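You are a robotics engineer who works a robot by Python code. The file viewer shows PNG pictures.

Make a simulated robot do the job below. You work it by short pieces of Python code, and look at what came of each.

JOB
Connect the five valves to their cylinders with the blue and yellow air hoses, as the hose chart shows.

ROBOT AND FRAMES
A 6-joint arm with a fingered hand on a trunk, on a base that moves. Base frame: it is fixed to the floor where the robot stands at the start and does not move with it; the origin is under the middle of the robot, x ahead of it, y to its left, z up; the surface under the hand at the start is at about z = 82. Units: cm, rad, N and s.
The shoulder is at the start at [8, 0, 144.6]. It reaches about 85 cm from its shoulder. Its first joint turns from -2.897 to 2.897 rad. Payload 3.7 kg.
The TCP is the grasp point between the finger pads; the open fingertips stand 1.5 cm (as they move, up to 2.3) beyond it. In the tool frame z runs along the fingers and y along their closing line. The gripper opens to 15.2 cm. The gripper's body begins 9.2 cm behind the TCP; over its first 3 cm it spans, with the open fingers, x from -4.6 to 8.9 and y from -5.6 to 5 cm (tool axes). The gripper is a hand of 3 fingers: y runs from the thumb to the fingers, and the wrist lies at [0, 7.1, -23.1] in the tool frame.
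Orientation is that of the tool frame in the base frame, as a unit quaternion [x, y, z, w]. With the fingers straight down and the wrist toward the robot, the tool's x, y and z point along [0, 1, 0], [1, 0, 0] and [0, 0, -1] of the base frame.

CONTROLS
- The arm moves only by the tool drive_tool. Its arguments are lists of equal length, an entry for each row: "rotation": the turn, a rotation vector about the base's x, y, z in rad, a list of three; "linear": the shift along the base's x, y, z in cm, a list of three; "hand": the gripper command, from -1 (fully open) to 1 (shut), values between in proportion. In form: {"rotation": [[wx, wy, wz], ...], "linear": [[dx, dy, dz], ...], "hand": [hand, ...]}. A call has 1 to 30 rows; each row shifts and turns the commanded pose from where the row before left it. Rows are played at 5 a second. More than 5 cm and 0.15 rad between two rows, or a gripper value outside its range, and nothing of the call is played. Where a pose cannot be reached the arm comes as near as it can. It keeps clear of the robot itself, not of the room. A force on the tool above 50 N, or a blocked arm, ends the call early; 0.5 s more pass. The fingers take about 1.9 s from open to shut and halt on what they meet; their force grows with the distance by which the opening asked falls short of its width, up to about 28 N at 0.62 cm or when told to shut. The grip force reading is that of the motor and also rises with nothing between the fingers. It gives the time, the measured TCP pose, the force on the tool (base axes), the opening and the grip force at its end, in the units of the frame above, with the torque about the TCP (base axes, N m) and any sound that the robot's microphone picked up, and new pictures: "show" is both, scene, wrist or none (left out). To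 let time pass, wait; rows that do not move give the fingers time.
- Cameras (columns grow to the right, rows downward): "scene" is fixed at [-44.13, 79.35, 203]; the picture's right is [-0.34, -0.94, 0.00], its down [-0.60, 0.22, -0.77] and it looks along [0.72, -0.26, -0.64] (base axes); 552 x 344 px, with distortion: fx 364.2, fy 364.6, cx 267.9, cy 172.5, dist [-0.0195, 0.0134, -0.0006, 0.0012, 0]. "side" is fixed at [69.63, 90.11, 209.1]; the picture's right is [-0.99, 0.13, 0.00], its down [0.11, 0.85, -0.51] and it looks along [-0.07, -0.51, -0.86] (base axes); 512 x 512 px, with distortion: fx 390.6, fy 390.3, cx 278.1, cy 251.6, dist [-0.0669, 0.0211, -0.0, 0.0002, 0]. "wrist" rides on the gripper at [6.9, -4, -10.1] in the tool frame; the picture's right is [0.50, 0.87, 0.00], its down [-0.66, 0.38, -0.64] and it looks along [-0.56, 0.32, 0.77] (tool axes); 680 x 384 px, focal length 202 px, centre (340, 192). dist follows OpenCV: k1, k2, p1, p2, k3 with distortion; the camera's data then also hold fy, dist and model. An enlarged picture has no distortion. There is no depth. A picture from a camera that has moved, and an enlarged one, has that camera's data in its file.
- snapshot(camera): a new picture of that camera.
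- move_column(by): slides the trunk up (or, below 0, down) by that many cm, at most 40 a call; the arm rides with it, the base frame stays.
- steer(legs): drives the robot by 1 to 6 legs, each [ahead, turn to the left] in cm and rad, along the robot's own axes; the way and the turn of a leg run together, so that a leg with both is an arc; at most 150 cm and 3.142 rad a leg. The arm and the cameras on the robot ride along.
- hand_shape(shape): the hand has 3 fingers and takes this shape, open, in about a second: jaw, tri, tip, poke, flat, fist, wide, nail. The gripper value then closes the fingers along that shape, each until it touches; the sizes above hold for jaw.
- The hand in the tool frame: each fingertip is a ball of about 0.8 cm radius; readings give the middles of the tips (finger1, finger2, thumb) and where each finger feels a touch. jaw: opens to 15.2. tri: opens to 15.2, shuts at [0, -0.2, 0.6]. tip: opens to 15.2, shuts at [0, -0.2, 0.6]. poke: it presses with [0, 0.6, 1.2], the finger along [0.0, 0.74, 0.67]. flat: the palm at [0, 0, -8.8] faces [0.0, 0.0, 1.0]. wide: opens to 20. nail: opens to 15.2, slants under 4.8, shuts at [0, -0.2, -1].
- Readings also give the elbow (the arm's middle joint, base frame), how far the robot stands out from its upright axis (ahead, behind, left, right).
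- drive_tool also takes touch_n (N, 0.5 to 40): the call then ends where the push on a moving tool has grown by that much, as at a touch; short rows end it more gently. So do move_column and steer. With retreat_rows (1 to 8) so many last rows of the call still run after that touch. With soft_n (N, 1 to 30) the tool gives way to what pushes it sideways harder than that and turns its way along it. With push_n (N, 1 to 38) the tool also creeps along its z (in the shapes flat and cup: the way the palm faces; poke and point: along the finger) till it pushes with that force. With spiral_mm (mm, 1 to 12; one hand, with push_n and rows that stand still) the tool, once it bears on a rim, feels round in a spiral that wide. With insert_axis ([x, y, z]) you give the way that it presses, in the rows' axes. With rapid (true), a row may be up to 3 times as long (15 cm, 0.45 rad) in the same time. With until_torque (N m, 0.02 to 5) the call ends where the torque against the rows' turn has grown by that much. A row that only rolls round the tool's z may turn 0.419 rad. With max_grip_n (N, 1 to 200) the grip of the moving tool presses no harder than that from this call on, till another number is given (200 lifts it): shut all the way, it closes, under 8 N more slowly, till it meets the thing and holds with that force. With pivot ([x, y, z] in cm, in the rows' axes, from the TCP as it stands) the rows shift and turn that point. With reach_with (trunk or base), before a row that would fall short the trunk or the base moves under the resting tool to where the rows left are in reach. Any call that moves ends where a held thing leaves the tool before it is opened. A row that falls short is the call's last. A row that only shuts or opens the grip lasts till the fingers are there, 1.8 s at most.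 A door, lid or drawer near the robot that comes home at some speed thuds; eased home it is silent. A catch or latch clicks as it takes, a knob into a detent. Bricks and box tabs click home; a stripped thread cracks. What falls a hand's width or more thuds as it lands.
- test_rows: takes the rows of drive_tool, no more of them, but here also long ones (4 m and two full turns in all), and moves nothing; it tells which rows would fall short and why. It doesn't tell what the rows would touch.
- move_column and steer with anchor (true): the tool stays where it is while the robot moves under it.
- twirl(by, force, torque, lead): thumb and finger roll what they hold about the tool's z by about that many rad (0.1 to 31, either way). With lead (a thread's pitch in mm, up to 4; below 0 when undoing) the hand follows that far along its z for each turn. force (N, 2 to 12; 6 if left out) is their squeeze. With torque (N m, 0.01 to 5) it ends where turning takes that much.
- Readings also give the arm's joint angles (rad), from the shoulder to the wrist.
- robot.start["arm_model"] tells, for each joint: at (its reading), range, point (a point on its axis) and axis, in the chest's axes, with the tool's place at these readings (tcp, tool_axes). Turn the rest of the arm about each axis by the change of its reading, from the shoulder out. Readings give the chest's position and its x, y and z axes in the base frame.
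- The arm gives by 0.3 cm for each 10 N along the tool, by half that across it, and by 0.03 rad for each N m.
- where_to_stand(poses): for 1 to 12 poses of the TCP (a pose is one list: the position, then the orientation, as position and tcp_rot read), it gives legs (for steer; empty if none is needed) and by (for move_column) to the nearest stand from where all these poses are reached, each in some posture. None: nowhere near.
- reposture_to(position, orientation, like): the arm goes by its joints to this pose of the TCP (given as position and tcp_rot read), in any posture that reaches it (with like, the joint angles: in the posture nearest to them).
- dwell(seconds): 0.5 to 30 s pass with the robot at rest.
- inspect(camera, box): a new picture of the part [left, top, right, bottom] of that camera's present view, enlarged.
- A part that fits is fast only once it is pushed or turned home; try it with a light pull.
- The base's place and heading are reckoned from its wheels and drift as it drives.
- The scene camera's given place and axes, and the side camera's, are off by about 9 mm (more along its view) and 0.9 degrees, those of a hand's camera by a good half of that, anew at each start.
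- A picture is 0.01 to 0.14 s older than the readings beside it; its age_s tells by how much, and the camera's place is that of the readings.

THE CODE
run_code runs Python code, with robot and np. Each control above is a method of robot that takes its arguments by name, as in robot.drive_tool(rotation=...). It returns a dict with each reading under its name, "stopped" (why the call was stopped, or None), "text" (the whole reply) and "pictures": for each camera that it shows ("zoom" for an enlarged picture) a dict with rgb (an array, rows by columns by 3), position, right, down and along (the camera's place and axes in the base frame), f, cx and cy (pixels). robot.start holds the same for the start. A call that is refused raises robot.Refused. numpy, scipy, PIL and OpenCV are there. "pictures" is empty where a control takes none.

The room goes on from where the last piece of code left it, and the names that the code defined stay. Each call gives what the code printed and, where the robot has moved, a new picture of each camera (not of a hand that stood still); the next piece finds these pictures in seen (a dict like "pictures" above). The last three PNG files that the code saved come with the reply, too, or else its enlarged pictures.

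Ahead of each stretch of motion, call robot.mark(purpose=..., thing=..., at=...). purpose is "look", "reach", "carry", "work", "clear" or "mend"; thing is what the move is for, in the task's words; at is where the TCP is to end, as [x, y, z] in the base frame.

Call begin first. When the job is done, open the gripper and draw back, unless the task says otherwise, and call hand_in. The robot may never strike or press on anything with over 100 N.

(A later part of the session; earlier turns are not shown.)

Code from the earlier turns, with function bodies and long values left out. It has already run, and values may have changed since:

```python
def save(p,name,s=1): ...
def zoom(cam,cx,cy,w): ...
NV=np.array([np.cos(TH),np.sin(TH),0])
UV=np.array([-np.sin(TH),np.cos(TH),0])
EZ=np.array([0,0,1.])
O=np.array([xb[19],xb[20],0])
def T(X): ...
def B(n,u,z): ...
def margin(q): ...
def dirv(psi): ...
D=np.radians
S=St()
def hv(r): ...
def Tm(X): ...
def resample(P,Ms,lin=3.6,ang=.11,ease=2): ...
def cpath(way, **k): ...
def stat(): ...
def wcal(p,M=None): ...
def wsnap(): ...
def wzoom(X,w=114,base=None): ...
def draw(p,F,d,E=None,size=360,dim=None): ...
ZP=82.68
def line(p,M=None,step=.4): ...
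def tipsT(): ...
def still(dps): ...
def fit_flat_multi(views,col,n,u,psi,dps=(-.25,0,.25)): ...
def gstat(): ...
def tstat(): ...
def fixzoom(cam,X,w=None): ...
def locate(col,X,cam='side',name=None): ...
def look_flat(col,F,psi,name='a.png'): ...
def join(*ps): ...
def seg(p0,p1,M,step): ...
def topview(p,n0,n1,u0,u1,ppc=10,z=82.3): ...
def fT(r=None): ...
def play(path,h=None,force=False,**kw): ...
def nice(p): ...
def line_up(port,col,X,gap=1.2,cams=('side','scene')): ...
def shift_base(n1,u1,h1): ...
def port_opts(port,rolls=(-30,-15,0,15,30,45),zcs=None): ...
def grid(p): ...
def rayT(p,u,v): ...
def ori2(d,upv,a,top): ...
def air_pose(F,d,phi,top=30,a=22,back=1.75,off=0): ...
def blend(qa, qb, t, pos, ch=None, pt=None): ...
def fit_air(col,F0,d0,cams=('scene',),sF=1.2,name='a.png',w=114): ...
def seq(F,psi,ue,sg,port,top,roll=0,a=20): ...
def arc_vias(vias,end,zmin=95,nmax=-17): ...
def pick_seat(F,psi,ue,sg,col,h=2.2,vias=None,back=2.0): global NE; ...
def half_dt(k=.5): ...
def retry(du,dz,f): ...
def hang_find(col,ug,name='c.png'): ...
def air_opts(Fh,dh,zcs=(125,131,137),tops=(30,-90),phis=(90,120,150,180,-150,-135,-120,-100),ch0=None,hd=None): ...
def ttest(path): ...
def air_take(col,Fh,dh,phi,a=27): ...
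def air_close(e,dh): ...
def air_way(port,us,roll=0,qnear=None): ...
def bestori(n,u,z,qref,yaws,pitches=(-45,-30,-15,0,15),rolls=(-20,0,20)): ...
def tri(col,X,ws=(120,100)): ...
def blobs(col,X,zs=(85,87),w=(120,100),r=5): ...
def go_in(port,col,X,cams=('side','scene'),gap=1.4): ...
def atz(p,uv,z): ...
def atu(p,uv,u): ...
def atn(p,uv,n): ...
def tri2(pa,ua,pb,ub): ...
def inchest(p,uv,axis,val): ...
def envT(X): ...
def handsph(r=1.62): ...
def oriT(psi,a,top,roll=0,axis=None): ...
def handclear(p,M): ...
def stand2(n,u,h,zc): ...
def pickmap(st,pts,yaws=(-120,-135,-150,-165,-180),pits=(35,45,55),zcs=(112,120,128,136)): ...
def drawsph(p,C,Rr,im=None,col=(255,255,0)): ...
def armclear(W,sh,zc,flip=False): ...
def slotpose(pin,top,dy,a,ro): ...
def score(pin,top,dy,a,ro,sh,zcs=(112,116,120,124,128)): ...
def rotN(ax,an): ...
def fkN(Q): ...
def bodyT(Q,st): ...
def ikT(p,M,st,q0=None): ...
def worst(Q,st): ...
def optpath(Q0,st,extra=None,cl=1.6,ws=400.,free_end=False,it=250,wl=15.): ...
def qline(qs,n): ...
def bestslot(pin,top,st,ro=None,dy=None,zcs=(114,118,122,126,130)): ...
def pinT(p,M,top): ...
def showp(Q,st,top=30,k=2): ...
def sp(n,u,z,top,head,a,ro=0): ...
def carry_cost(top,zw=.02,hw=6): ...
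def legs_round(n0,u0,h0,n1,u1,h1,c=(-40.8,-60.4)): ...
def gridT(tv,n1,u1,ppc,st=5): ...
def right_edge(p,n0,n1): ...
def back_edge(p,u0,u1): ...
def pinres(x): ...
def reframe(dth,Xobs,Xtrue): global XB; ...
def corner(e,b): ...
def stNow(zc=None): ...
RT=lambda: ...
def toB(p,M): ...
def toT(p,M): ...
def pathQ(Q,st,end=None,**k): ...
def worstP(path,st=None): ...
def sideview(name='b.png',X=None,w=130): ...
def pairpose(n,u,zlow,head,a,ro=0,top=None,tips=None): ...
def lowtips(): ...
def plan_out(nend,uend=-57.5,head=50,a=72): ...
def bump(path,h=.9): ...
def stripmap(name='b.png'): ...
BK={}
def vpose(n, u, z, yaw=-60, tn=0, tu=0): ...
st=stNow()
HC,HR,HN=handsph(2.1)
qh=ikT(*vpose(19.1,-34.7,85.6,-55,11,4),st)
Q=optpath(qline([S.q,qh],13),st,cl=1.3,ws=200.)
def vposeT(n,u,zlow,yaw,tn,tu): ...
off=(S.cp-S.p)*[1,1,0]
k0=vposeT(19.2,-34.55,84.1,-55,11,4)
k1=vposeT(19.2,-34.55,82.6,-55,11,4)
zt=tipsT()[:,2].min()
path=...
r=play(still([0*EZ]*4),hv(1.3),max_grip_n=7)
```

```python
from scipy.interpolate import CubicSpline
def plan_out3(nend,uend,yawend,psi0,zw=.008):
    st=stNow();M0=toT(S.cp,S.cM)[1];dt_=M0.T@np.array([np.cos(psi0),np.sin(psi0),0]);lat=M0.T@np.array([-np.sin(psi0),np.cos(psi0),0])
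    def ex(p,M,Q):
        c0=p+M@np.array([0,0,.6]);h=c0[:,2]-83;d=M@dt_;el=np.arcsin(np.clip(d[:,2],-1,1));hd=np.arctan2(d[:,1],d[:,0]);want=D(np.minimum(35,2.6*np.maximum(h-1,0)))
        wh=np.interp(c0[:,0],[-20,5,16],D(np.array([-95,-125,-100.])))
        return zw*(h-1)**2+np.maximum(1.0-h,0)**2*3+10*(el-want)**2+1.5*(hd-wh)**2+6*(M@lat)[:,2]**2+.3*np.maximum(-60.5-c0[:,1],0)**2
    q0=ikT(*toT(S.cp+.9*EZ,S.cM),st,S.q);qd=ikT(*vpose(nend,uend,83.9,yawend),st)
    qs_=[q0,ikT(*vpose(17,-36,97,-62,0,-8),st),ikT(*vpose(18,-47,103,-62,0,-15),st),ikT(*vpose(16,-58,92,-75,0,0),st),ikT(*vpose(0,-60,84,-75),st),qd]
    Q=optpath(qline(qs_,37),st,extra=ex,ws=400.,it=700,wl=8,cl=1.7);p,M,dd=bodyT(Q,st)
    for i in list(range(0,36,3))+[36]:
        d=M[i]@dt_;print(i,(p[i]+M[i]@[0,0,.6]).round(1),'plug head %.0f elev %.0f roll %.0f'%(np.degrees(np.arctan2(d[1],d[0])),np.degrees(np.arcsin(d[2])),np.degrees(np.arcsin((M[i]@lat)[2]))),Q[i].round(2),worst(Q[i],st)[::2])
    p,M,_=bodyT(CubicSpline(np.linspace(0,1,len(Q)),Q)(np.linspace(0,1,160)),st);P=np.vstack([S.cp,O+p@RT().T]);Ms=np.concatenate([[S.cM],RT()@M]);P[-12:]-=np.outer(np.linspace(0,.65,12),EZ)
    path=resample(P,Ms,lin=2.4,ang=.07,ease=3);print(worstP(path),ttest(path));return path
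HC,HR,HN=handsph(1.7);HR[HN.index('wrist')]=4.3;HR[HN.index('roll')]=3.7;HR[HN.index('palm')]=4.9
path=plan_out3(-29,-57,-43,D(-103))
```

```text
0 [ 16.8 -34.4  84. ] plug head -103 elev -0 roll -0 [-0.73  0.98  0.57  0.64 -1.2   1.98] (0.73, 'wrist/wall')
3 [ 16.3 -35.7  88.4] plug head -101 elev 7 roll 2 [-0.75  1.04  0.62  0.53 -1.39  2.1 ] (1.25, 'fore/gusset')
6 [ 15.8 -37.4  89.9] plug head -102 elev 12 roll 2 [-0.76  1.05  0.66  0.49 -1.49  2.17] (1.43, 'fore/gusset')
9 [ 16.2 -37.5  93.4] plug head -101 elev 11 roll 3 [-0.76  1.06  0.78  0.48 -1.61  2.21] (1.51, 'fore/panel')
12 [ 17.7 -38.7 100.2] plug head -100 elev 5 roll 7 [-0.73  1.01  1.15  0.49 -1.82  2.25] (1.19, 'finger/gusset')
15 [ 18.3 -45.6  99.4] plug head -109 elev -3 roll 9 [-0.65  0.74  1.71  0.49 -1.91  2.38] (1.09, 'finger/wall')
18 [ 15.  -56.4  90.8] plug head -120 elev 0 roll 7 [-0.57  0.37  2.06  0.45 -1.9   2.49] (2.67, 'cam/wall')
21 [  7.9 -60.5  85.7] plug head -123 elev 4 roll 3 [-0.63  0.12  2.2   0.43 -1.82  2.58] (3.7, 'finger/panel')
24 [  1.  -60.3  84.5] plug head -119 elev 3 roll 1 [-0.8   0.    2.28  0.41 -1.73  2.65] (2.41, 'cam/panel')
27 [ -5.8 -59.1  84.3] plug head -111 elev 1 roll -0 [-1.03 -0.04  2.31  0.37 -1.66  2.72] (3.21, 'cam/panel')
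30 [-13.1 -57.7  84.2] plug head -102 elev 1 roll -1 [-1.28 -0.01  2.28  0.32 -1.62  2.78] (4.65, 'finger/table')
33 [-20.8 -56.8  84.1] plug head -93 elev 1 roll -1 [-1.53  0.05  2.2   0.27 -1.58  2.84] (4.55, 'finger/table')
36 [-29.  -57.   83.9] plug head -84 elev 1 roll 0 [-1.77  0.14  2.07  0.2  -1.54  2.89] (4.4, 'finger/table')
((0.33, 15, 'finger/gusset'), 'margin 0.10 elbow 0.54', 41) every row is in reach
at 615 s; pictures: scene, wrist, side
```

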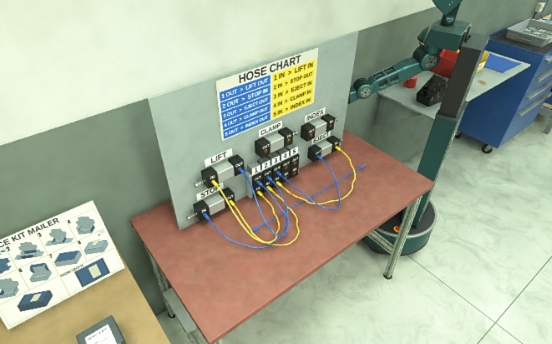

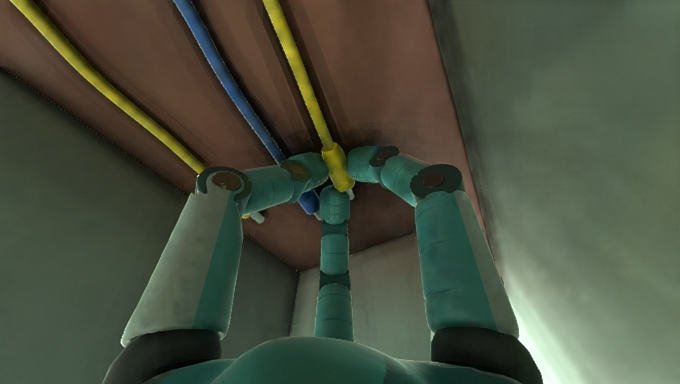

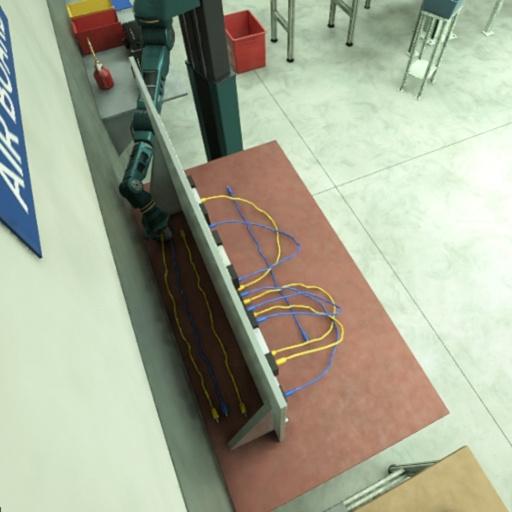

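```python
def plan_out3(nend,uend,yawend,psi0,zw=.004,N=49,show=True):
    st=stNow();M0=toT(S.cp,S.cM)[1];dt_=M0.T@np.array([np.cos(psi0),np.sin(psi0),0]);lat=M0.T@np.array([-np.sin(psi0),np.cos(psi0),0])
    def ex(p,M,Q):
        c0=p+M@np.array([0,0,.6]);h=c0[:,2]-83;d=M@dt_;el=np.arcsin(np.clip(d[:,2],-1,1));hd=np.arctan2(d[:,1],d[:,0]);want=D(np.minimum(12,1.5*np.maximum(h-1,0)))
        wh=np.interp(c0[:,0],[-20,5,16],D(np.array([-95,-125,-100.])))
        return zw*(h-1)**2+np.maximum(1.0-h,0)**2*3+6*(el-want)**2+1.5*(hd-wh)**2+4*(M@lat)[:,2]**2+.3*np.maximum(-60.5-c0[:,1],0)**2
    q0=ikT(*toT(S.cp+.9*EZ,S.cM),st,S.q);qd=ikT(*vpose(nend,uend,83.9,yawend),st)
    qs_=[q0,ikT(*vpose(17,-36,97,-62,0,-4),st),ikT(*vpose(18,-47,103,-62,0,8),st),ikT(*vpose(16,-58,92,-75,0,0),st),ikT(*vpose(0,-60,84,-75),st),qd]
    Q=optpath(qline(qs_,N),st,extra=ex,ws=1500.,it=900,wl=30,cl=1.8);p,M,dd=bodyT(Q,st)
    if show:
      for i in list(range(0,N-1,4))+[N-1]:
        d=M[i]@dt_;print(i,(p[i]+M[i]@[0,0,.6]).round(1),'plug head %.0f elev %.0f roll %.0f'%(np.degrees(np.arctan2(d[1],d[0])),np.degrees(np.arcsin(d[2])),np.degrees(np.arcsin((M[i]@lat)[2]))),Q[i].round(2),worst(Q[i],st)[::2])
    p,M,_=bodyT(CubicSpline(np.linspace(0,1,len(Q)),Q)(np.linspace(0,1,160)),st);P=np.vstack([S.cp,O+p@RT().T]);Ms=np.concatenate([[S.cM],RT()@M]);P[-12:]-=np.outer(np.linspace(0,.65,12),EZ)
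    path=resample(P,Ms,lin=2.4,ang=.07,ease=3);print(worstP(path),worstP((path[0][3:],path[1][3:])),ttest(path));return path
path=plan_out3(-29,-57,-43,D(-103))
robot.mark(purpose='carry',thing=S.thing+', out to the right strip',at=path[0][-1].tolist())
k_=int(np.argmax(Tm(path[0])[:,2]>88.3))+1;r=play((path[0][:k_],path[1][:k_]),max_grip_n=7);tstat();save(wcal(zoom('wrist',334,175,130)),'c.png');sideview()
```

```text
0 [ 16.8 -34.4  84. ] plug head -103 elev -0 roll -0 [-0.73  0.98  0.57  0.64 -1.2   1.98] (0.73, 'wrist/wall')
4 [ 16.5 -34.9  92.7] plug head -95 elev 2 roll 4 [-0.75  1.    0.86  0.56 -1.54  2.06] (1.7, 'wrist/wall')
8 [ 17.4 -37.3  99.8] plug head -94 elev 0 roll 7 [-0.73  0.99  1.18  0.56 -1.78  2.15] (1.5, 'finger/gusset')
12 [ 17.7 -41.7 102.1] plug head -99 elev -5 roll 7 [-0.67  0.86  1.55  0.6  -1.9   2.28] (1.42, 'finger/gusset')
16 [ 17.9 -48.2 100. ] plug head -110 elev -9 roll 6 [-0.59  0.64  1.92  0.58 -1.91  2.43] (1.46, 'finger/gusset')
20 [ 15.3 -55.1  94.1] plug head -120 elev -5 roll 4 [-0.54  0.41  2.12  0.54 -1.91  2.53] (2.51, 'cam/wall')
24 [  9.4 -59.1  88.7] plug head -123 elev 2 roll 2 [-0.6   0.22  2.2   0.49 -1.89  2.61] (3.14, 'finger/panel')
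28 [  3.5 -60.5  86.1] plug head -122 elev 5 roll 1 [-0.72  0.08  2.27  0.44 -1.83  2.68] (3.92, 'finger/panel')
32 [ -2.3 -60.2  85.2] plug head -117 elev 4 roll 0 [-0.9   0.    2.32  0.39 -1.76  2.73] (1.64, 'cam/panel')
36 [ -8.4 -59.   84.9] plug head -109 elev 3 roll -0 [-1.12 -0.02  2.32  0.35 -1.7   2.78] (5.29, 'finger/table')
40 [-14.9 -57.7  84.6] plug head -100 elev 2 roll -1 [-1.34  0.01  2.27  0.3  -1.65  2.82] (5.04, 'finger/table')
44 [-21.8 -56.9  84.3] plug head -92 elev 1 roll -1 [-1.56  0.07  2.19  0.26 -1.6   2.86] (4.71, 'finger/table')
48 [-29.  -57.   83.9] plug head -84 elev 1 roll 0 [-1.77  0.14  2.07  0.2  -1.54  2.89] (4.4, 'finger/table')
((0.74, 0, 'wrist/wall'), 'margin 0.10 elbow 0.54', 40) ((1.24, 12, 'finger/gusset'), 'margin 0.10 elbow 0.74', 37) every row is in reach
F [-0.69 -0.21  0.  ] w 1.87 g 7.3 tips r [1.78 1.58 1.33] z [0.43 0.54 0.33] touch [[1.12, 0.5, 0.64], [-0.71, 0.61, 0.61], [0.51, -0.83, 0.6]] 
 tips [[18.09, -34.33, 89.0], [15.59, -35.84, 88.81], [15.6, -33.33, 88.99]] touch [[17.54, -34.26, 88.76], [16.07, -35.35, 88.75], [16.3, -33.48, 88.75]]
at 616 s; pictures: scene, wrist, side, c.png, b.png
```

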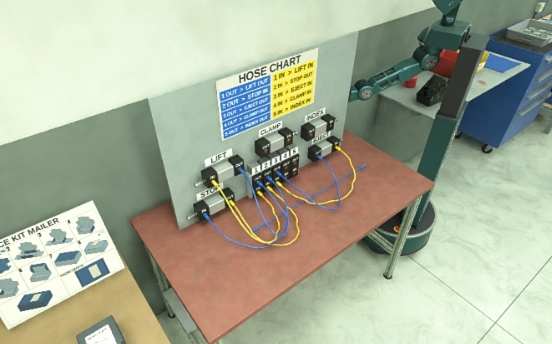

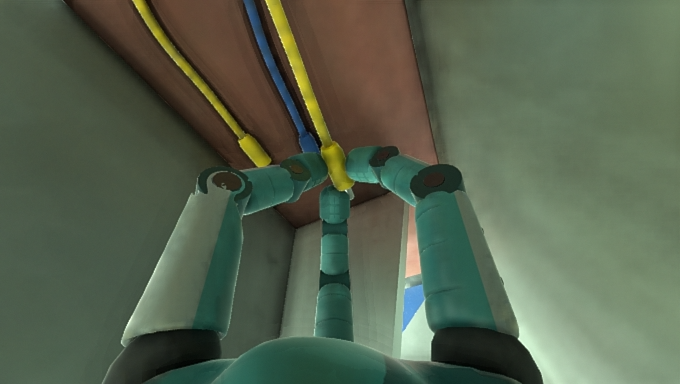

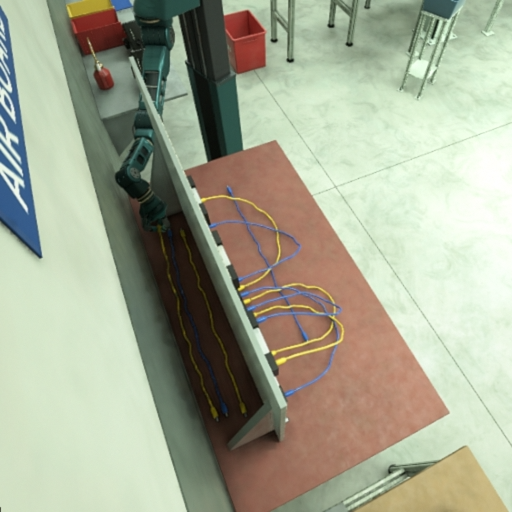

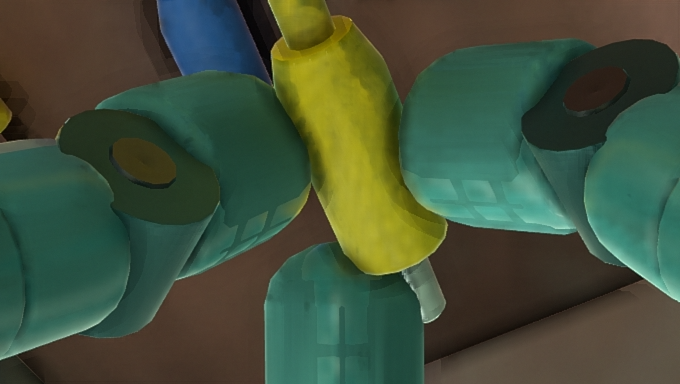

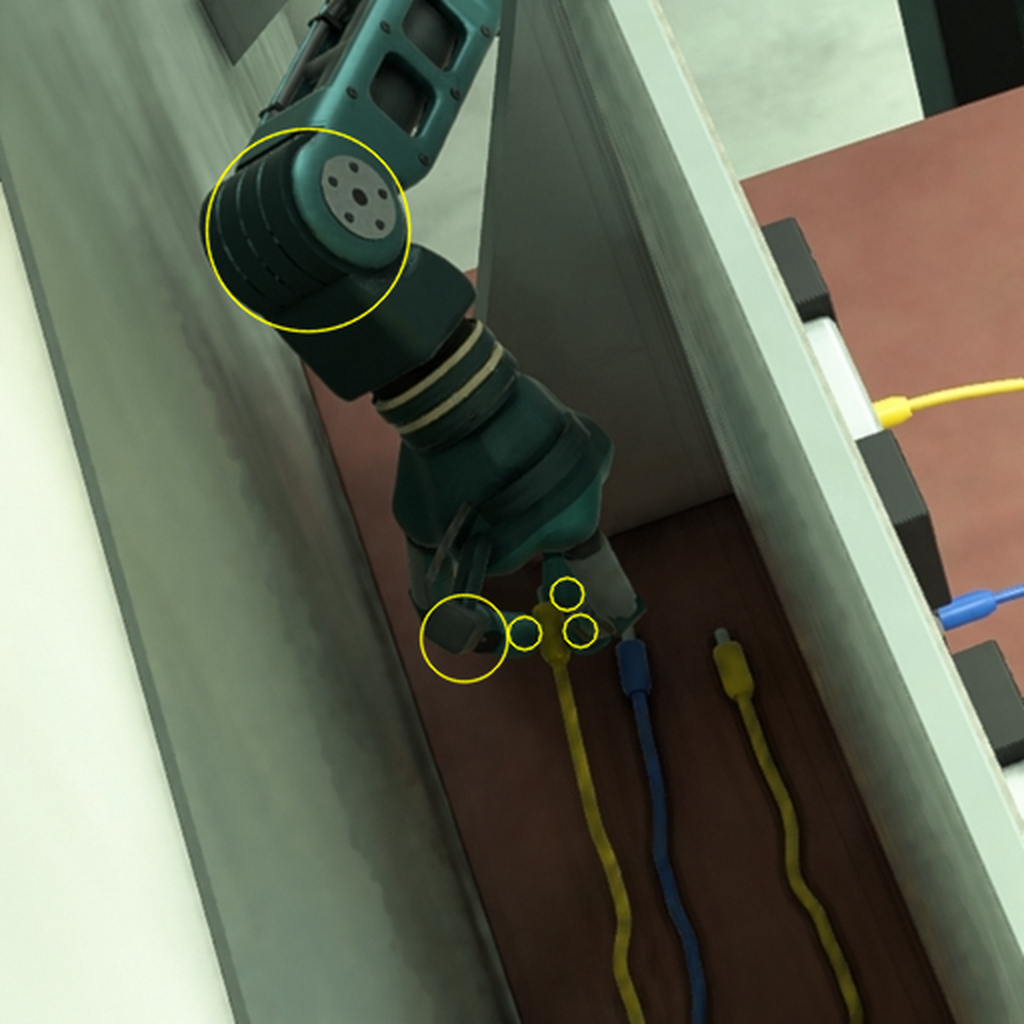

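```python
r=play((path[0][k_:],path[1][k_:]),max_grip_n=7);print(r['stopped']);stat();tstat()
stripmap();save(wsnap(),'c.png',1.5)
```

```text
STOP: stopped in row 29: the held thing left the tool; the commanded pose is now the measured one
stopped in row 29: the held thing left the tool; the commanded pose is now the measured one
T [-11.26 -58.56  85.04] err [0. 0. 0.] 0.000 F [ 0.33 -0.62  0.6 ] q [-1.22 -0.01  2.3   0.33 -1.67  2.79] zc 127.88 tips r [0.8  0.83 1.01] z [0.21 0.26 0.3 ] grip 7.1 
F [ 0.33 -0.62  0.6 ] w 1.3 g 7.1 tips r [0.8  0.83 1.01] z [0.21 0.26 0.3 ] touch None 
 tips [[-10.47, -58.62, 84.81], [-11.77, -59.22, 84.81], [-11.72, -57.66, 84.72]] touch None
at 623 s; pictures: scene, wrist, side, b.png, c.png
```

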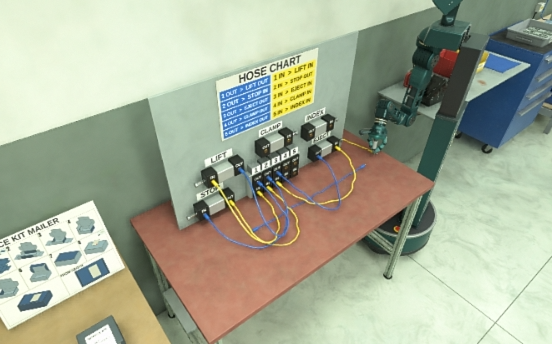

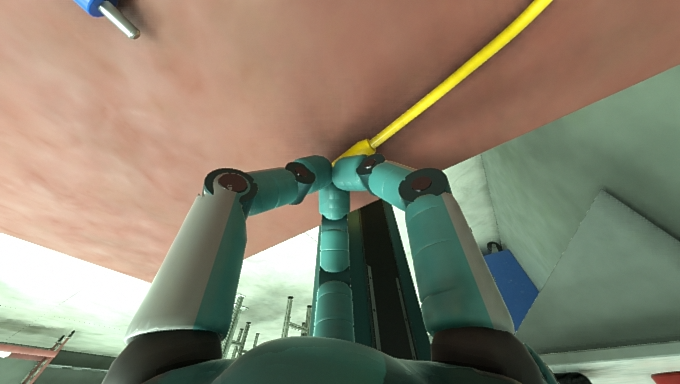

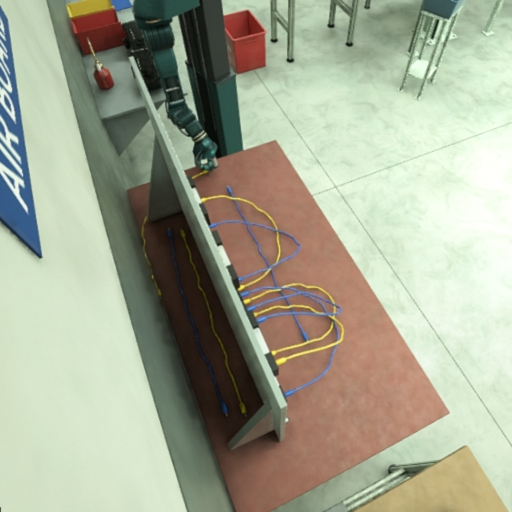

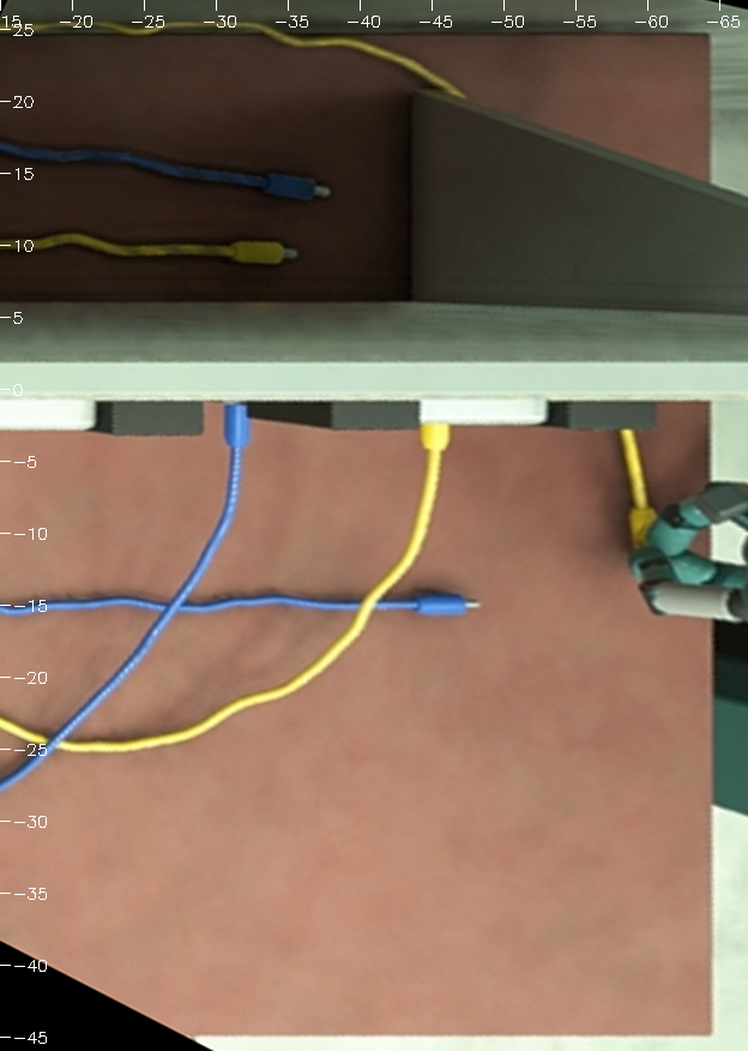

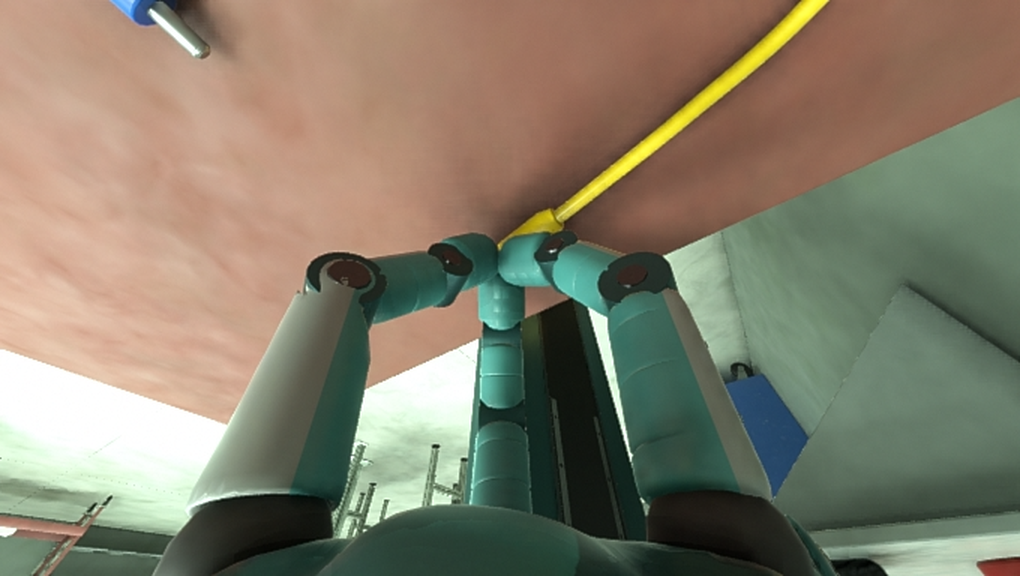

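```python
pz=fixzoom('side',B(22,-24,82),120);save(pz,'a.png',2)
save(gridT(topview(pz,10,29,-50,0,22,z=82.3),29,0,22),'b.png')
S.wp=wsnap();save(gridT(topview(wcal(S.wp),-22,16,-68,-44,22,z=82.5),16,-44,22),'c.png')
```

```text
at 623 s; pictures: a.png, b.png, c.png
```

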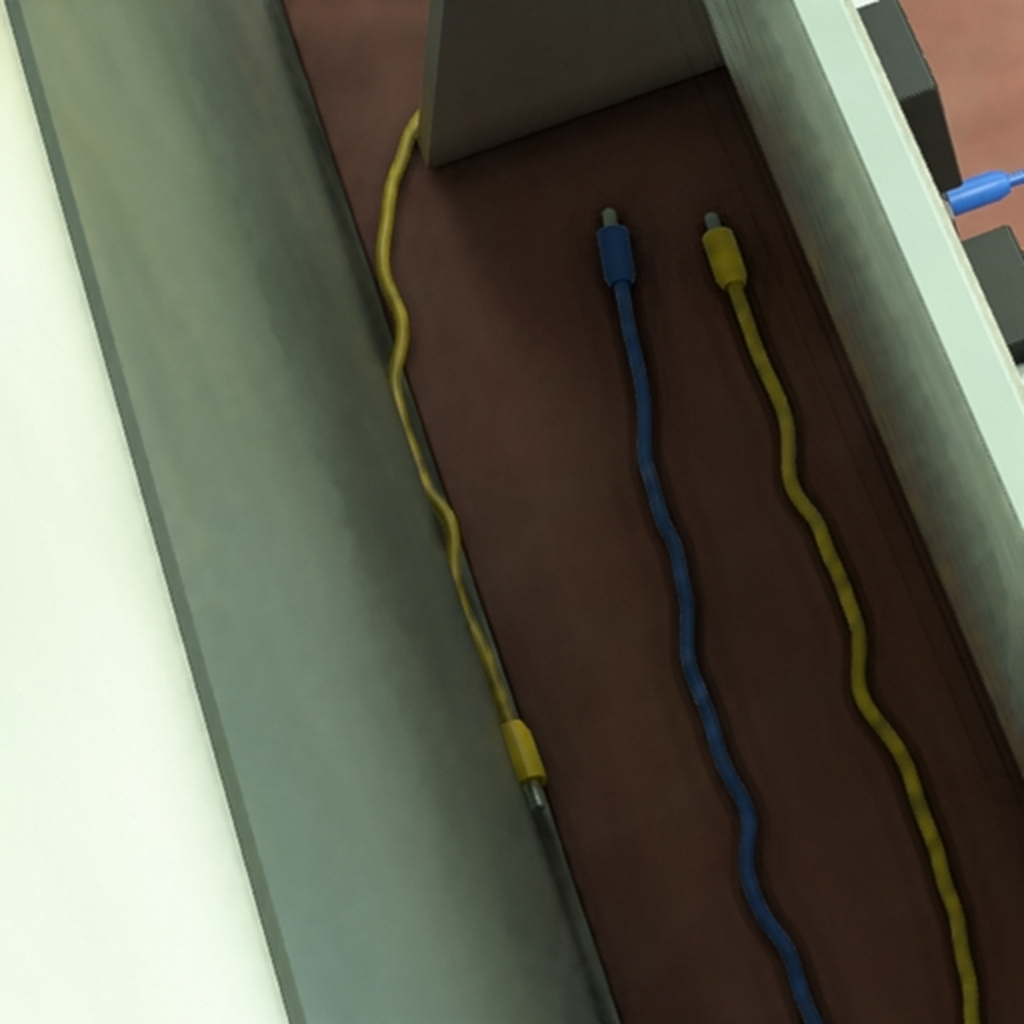

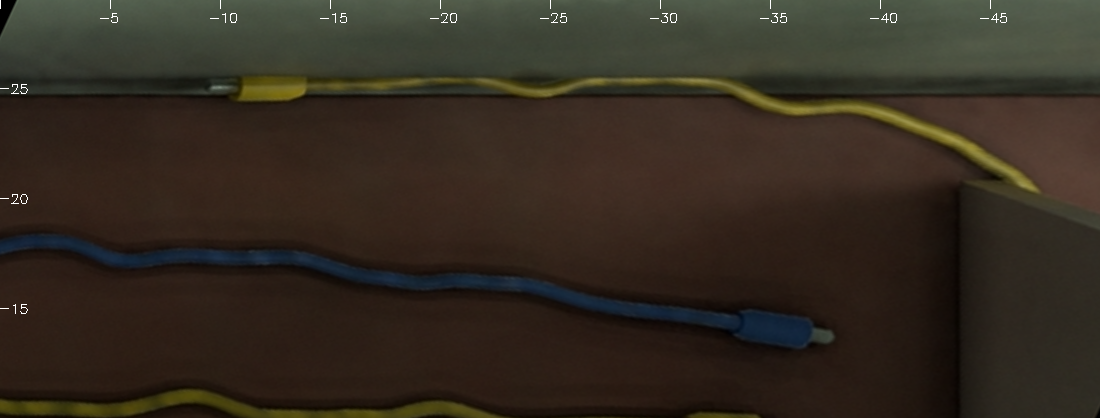

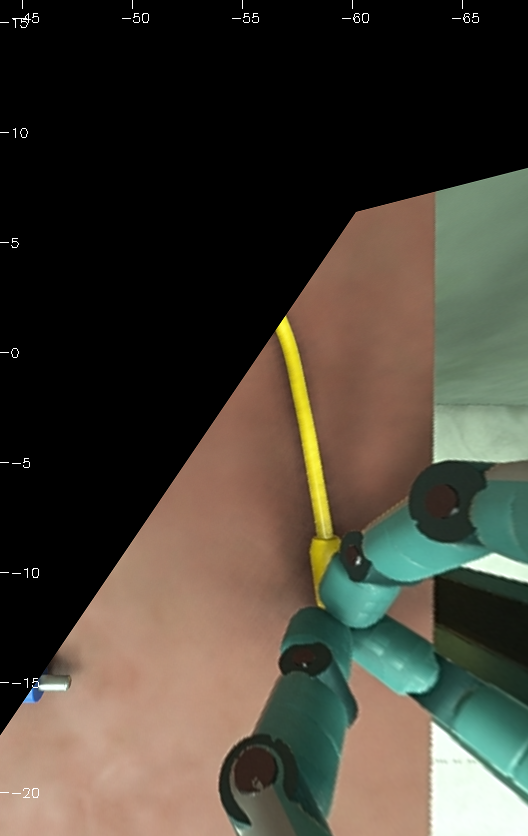

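```python
st=stNow()
pc_=wcal(wzoom(B(-10,-59,82.7),140));ps2=fixzoom('side',B(-10,-59,82.7))
x_,(Fw,d_,_),Es,e=fit_flat_multi([pc_,ps2],'y',-11.3,-59.1,D(-172),dps=(-.12,0,.12));print(x_,np.degrees(x_[2]),e);save(np.hstack([draw(pc_,Fw,d_,Es[0],size=400),draw(ps2,Fw,d_,Es[1],size=400)]),'a.png')
for (n,u,yaws) in((-10,-59,(-82,-22)),(-17,-55,(-82,-35,-25)),(-24,-53,(-75,-20,-10)),(-30,-55,(-60,-5,5)),(-35,-58.5,(-50,0,10,20)),(-22,-59,(-50,0,10))):
    print((n,u),*['| y%d m%.2f q4 %.2f q5 %.2f c%.1f'%(y_,margin(q),q[4],q[5],worst(q,st)[0]) for y_ in yaws for q in [ikT(*vpose(n,u,83.1,y_),st)]])
```

```text
[-11.3  -59.08  -3.  ] -172.0930673287466 0.8435392732934355
(-10, -59) | y-82 m-0.03 q4 -1.53 q5 3.04 c3.6 | y-22 m0.07 q4 -1.94 q5 2.14 c3.6
(-17, -55) | y-82 m-0.05 q4 -1.51 q5 -3.05 c3.6 | y-35 m0.32 q4 -1.69 q5 2.46 c3.6 | y-25 m0.24 q4 -1.77 q5 2.32 c3.6
(-24, -53) | y-75 m-0.01 q4 -1.48 q5 -3.01 c3.6 | y-20 m0.32 q4 -1.69 q5 2.37 c3.6 | y-10 m0.24 q4 -1.77 q5 2.23 c3.6
(-30, -55) | y-60 m-0.11 q4 -1.47 q5 -3.11 c3.6 | y-5 m0.29 q4 -1.72 q5 2.28 c3.6 | y5 m0.20 q4 -1.81 q5 2.14 c3.6
(-35, -58.5) | y-50 m-0.13 q4 -1.47 q5 -3.14 c3.1 | y0 m0.32 q4 -1.69 q5 2.33 c3.6 | y10 m0.23 q4 -1.77 q5 2.19 c3.6 | y20 m0.15 q4 -1.86 q5 2.05 c3.6
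(-22, -59) | y-50 m0.15 q4 -1.55 q5 2.85 c3.6 | y0 m0.09 q4 -1.92 q5 2.13 c3.6 | y10 m-0.00 q4 -2.01 q5 2.00 c3.6
at 623 s; pictures: a.png
```

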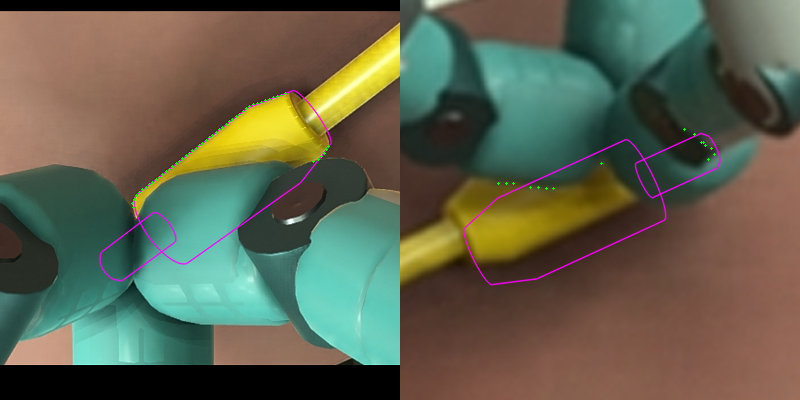

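```python
def vgrip(F,psi,yaw,g=9,hover=None,zlo=82.55):
    # upright three-finger grip on a plug lying at F, psi; yaw is the tool's y
    mid=T(F-1.4*dirv(psi));la=[D(yaw+90-t) for t in(30,150,270)];lone=min(la,key=lambda a:abs(np.cos(a-psi)));c=mid[:2]-.38*np.array([np.cos(lone),np.sin(lone)])
    k0=toB(*vpose(c[0],c[1],84.7,yaw));k1=toB(*vpose(c[0],c[1],84.0,yaw));robot.mark(purpose='reach',thing=S.thing,at=toB(*vpose(c[0],c[1],83,yaw))[0].tolist())
    if hover is None:
        path=cpath([k0],lin=1.5,ang=.11,ease=1);print(worstP(path));play(path,hv(2.15))
    off=(S.cp-S.p)*[1,1,0];r=play(join(line(k1[0]+off,k1[1],.7),seg(k1[0]+off,k1[0]+off-(84-zlo)*EZ,k1[1],.3)),touch_n=3.5);print(bool(r['stopped']),fT().round(1),tipsT().round(2).tolist(),c.round(2))
    if tipsT()[:,2].mean()>83.3: return False
    play(still([0*EZ]*4),hv(1.3),max_grip_n=g);tstat();t=S.r.get('touch');return bool(t) and all(v is not None for v in t)
ok=vgrip(Fw,x_[2],-24);print(ok);save(wcal(zoom('wrist',334,175,130)),'c.png')
def vway(L): return [toB(*vpose(*l)) for l in L]
way=vway([(-11.5,-58,83.7,-26),(-20,-55,83.9,-30),(-30,-52,83.9,-32),(-37.5,-51,83.8,-26),(-37,-55,83.6,0),(-34.5,-58.8,83.2,22)])
path=cpath(way,lin=2.4,ang=.09);print(worstP(path),ttest(path))
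```

```text
((4.88, 0, 'finger/table'), 'margin 0.04 elbow 2.19', 8)
True [0.8 0.2 0.9] [[-8.25, -57.19, 83.02], [-9.74, -60.73, 83.09], [-12.01, -57.66, 83.04]] [ -9.95 -58.51]
F [-0.41  0.02 -0.1 ] w 1.76 g 8.9 tips r [1.38 1.76 1.43] z [0.47 0.63 0.42] touch [[0.74, 0.94, 0.71], [-0.98, 0.6, 0.71], [-0.46, -1.0, 0.59]] 
 tips [[-8.76, -57.77, 83.22], [-9.68, -60.38, 83.06], [-11.13, -57.99, 83.26]] touch [[-8.69, -58.33, 82.99], [-9.69, -59.77, 82.98], [-10.95, -58.65, 83.09]]
True
((3.7, 23, 'finger/table'), 'margin 0.10 elbow 1.65', 24) every row is in reach
at 628 s; pictures: scene, wrist, side, c.png
```

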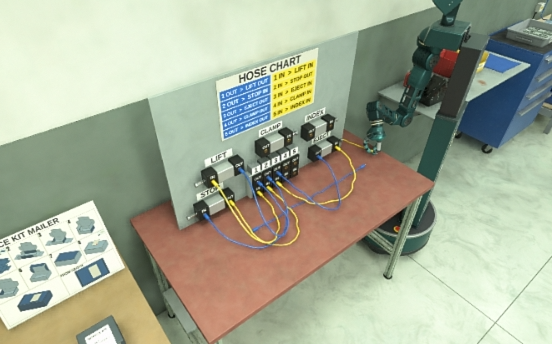

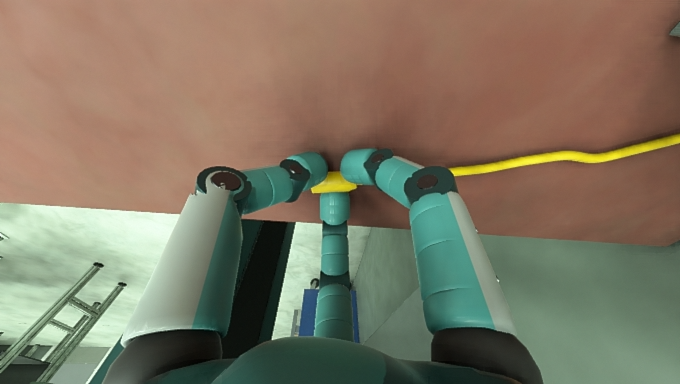

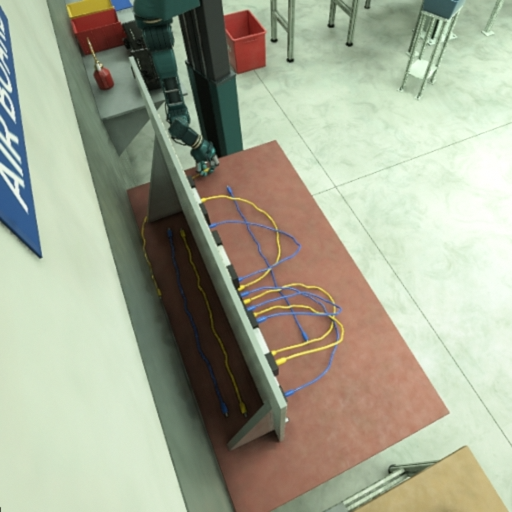

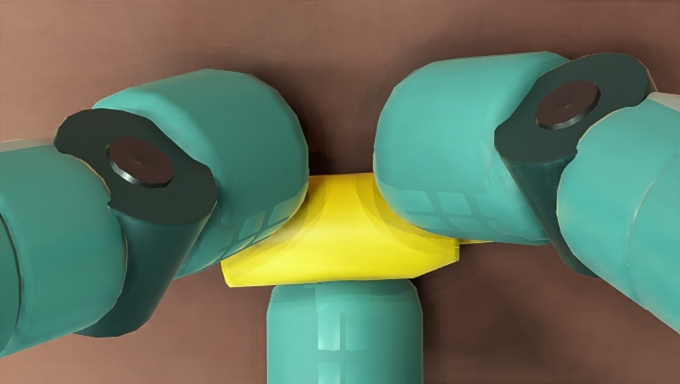

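```python
robot.mark(purpose='carry',thing=S.thing+', to the front of the table',at=way[-1][0].tolist())
r=play(path,max_grip_n=9);stat();tstat();stripmap()
```

```text
T [-34.57 -58.79  83.72] err [-0.07 -0.01 -0.08] 0.006 F [ 0.17 -0.47 -0.3 ] q [-1.79  0.32  1.78  0.73 -1.88  2.03] zc 127.89 tips r [1.38 1.75 1.35] z [0.47 0.56 0.51] grip 8.3 
F [ 0.17 -0.47 -0.3 ] w 1.9 g 8.3 tips r [1.38 1.75 1.35] z [0.47 0.56 0.51] touch [[0.77, 0.74, 0.57], [-1.04, 0.63, 0.58], [-0.55, -1.09, 0.59]] 
 tips [[-34.41, -57.41, 83.25], [-33.26, -59.94, 83.16], [-35.83, -59.27, 83.21]] touch [[-34.16, -57.8, 83.15], [-33.6, -59.52, 83.14], [-35.38, -59.7, 83.13]]
at 634 s; pictures: scene, wrist, side, b.png
```

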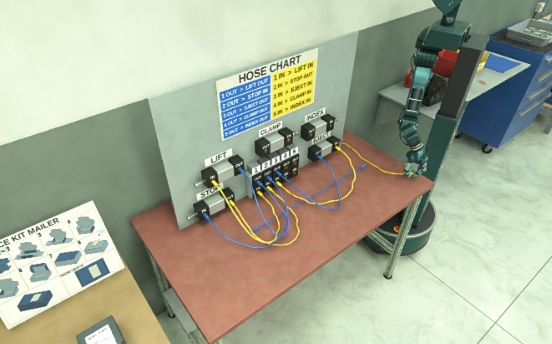

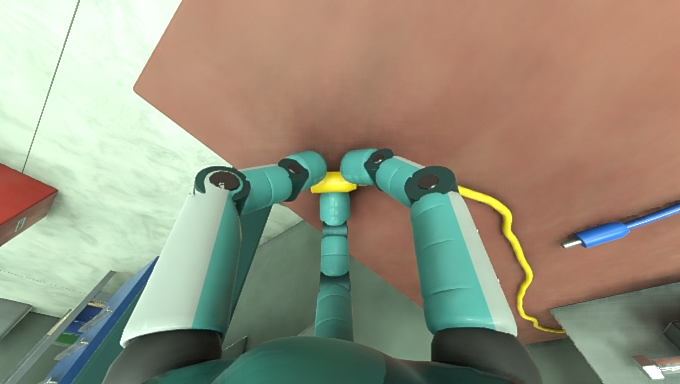

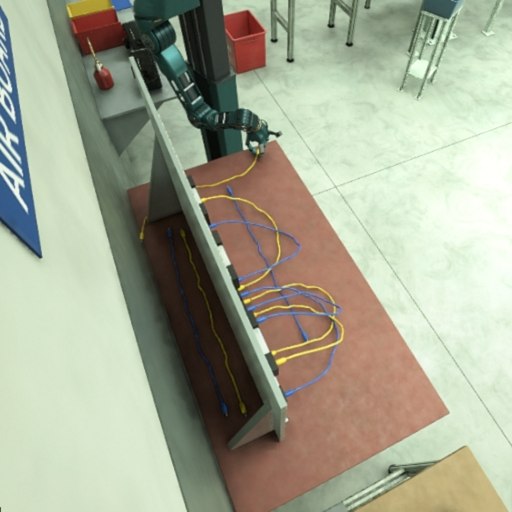

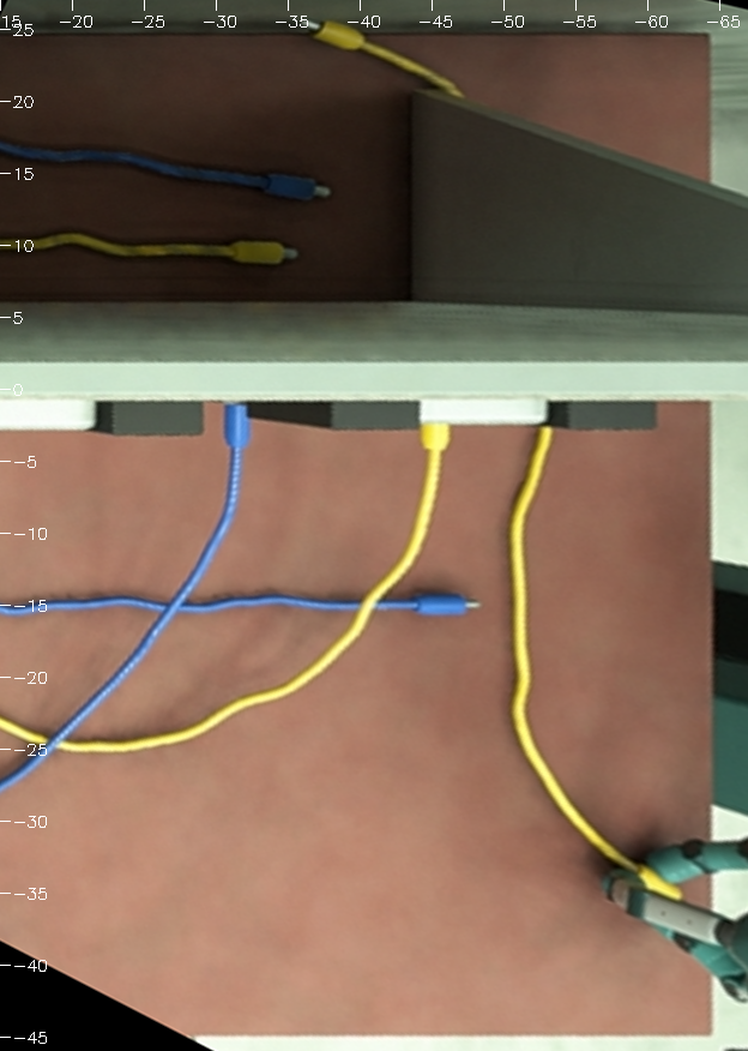

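```python
robot.mark(purpose='clear',thing=S.thing,at=(S.cp+2.5*EZ).tolist())
play(still([-.08*EZ,0*EZ,0*EZ,.5*EZ,1.2*EZ]),[hv(1.9),hv(2.15),hv(2.15),hv(2.15),hv(2.15)]);gstat()
for nm,col,X_ in(('bB','b',B(14,-35.3,82.7)),('yC','y',B(9.4,-32.5,82.7))): BK[nm]=locate(col,X_)
HC,HR,HN=handsph(2.15);HR[HN.index('wrist')]=4.3;HR[HN.index('roll')]=3.7;HR[HN.index('palm')]=4.9
st=stNow();m_=T(BK['bB'][0]-1.4*dirv(BK['bB'][1]));print(m_)
for n in(m_[0]-.38,14.5,15.5,16.4):
    print(round(n,1),[(tn,tu,worst(q,st)[0]) for tn in(0,-2,-4,-6,-8) for tu in(1,4) for q in [ikT(*vpose(n,m_[1],83.1,-62,tn,tu),st)]])
S.wp=wsnap();save(S.wp,'c.png',1.5);stripmap()
```

```text
F [-0.52  1.41  0.2 ] w 2.63 g 0.0 tips r [2.12 2.04 2.02] z [0.54 0.61 0.67] touch None 
side F [ 13.88 -36.19] yaw -98.8 e 0.34
side F [  9.46 -33.91] yaw -92.4 e 0.21
[ 14.1  -34.81  82.66]
13.7 [(0, 1, -1.44), (0, 4, -1.03), (-2, 1, -0.8), (-2, 4, -0.44), (-4, 1, -0.12), (-4, 4, 0.09), (-6, 1, 0.53), (-6, 4, 0.66), (-8, 1, 0.53), (-8, 4, 0.58)]
14.5 [(0, 1, -0.79), (0, 4, -0.43), (-2, 1, -0.11), (-2, 4, 0.11), (-4, 1, 0.55), (-4, 4, 0.69), (-6, 1, 0.54), (-6, 4, 0.58), (-8, 1, -0.26), (-8, 4, -0.21)]
Traceback (most recent call last):
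  File "code259", line 7, in <module>
    print(round(n,1),[(tn,tu,worst(q,st)[0]) for tn in(0,-2,-4,-6,-8) for tu in(1,4) for q in [ikT(*vpose(n,m_[1],83.1,-62,tn,tu),st)]])
                             ~~~~~^^^^^^
  File "code229", line 21, in worst
    p,M,dd=bodyT(np.atleast_2d(Q),st);i,k,j=np.unravel_index(dd.argmin(),dd.shape);return round(float(dd.min()),2),int(k),ALLN[j]+'/'+(ENVN+('column',))[i]
           ~~~~~^^^^^^^^^^^^^^^^^^^^^
  File "code229", line 11, in bodyT
    p,M,pts=fkN(Q);W=p+M@WT;E=pts[:,2];S0=pts[:,1]
            ~~~^^^
  File "code229", line 7, in fkN
    pts.append(M@PT[i]+t);Ri=rotN(AX[i]/np.linalg.norm(AX[i]),Q[:,i]-AT[i]);t=np.einsum('nij,nj->ni',M,PT[i]-Ri@PT[i])+t;M=M@Ri
                                                              ~~~~~~^~~~~~
TypeError: unsupported operand type(s) for -: 'NoneType' and 'float'
at 636 s; pictures: scene, wrist, side, 1251_zoom.png, 1252_zoom.png
```

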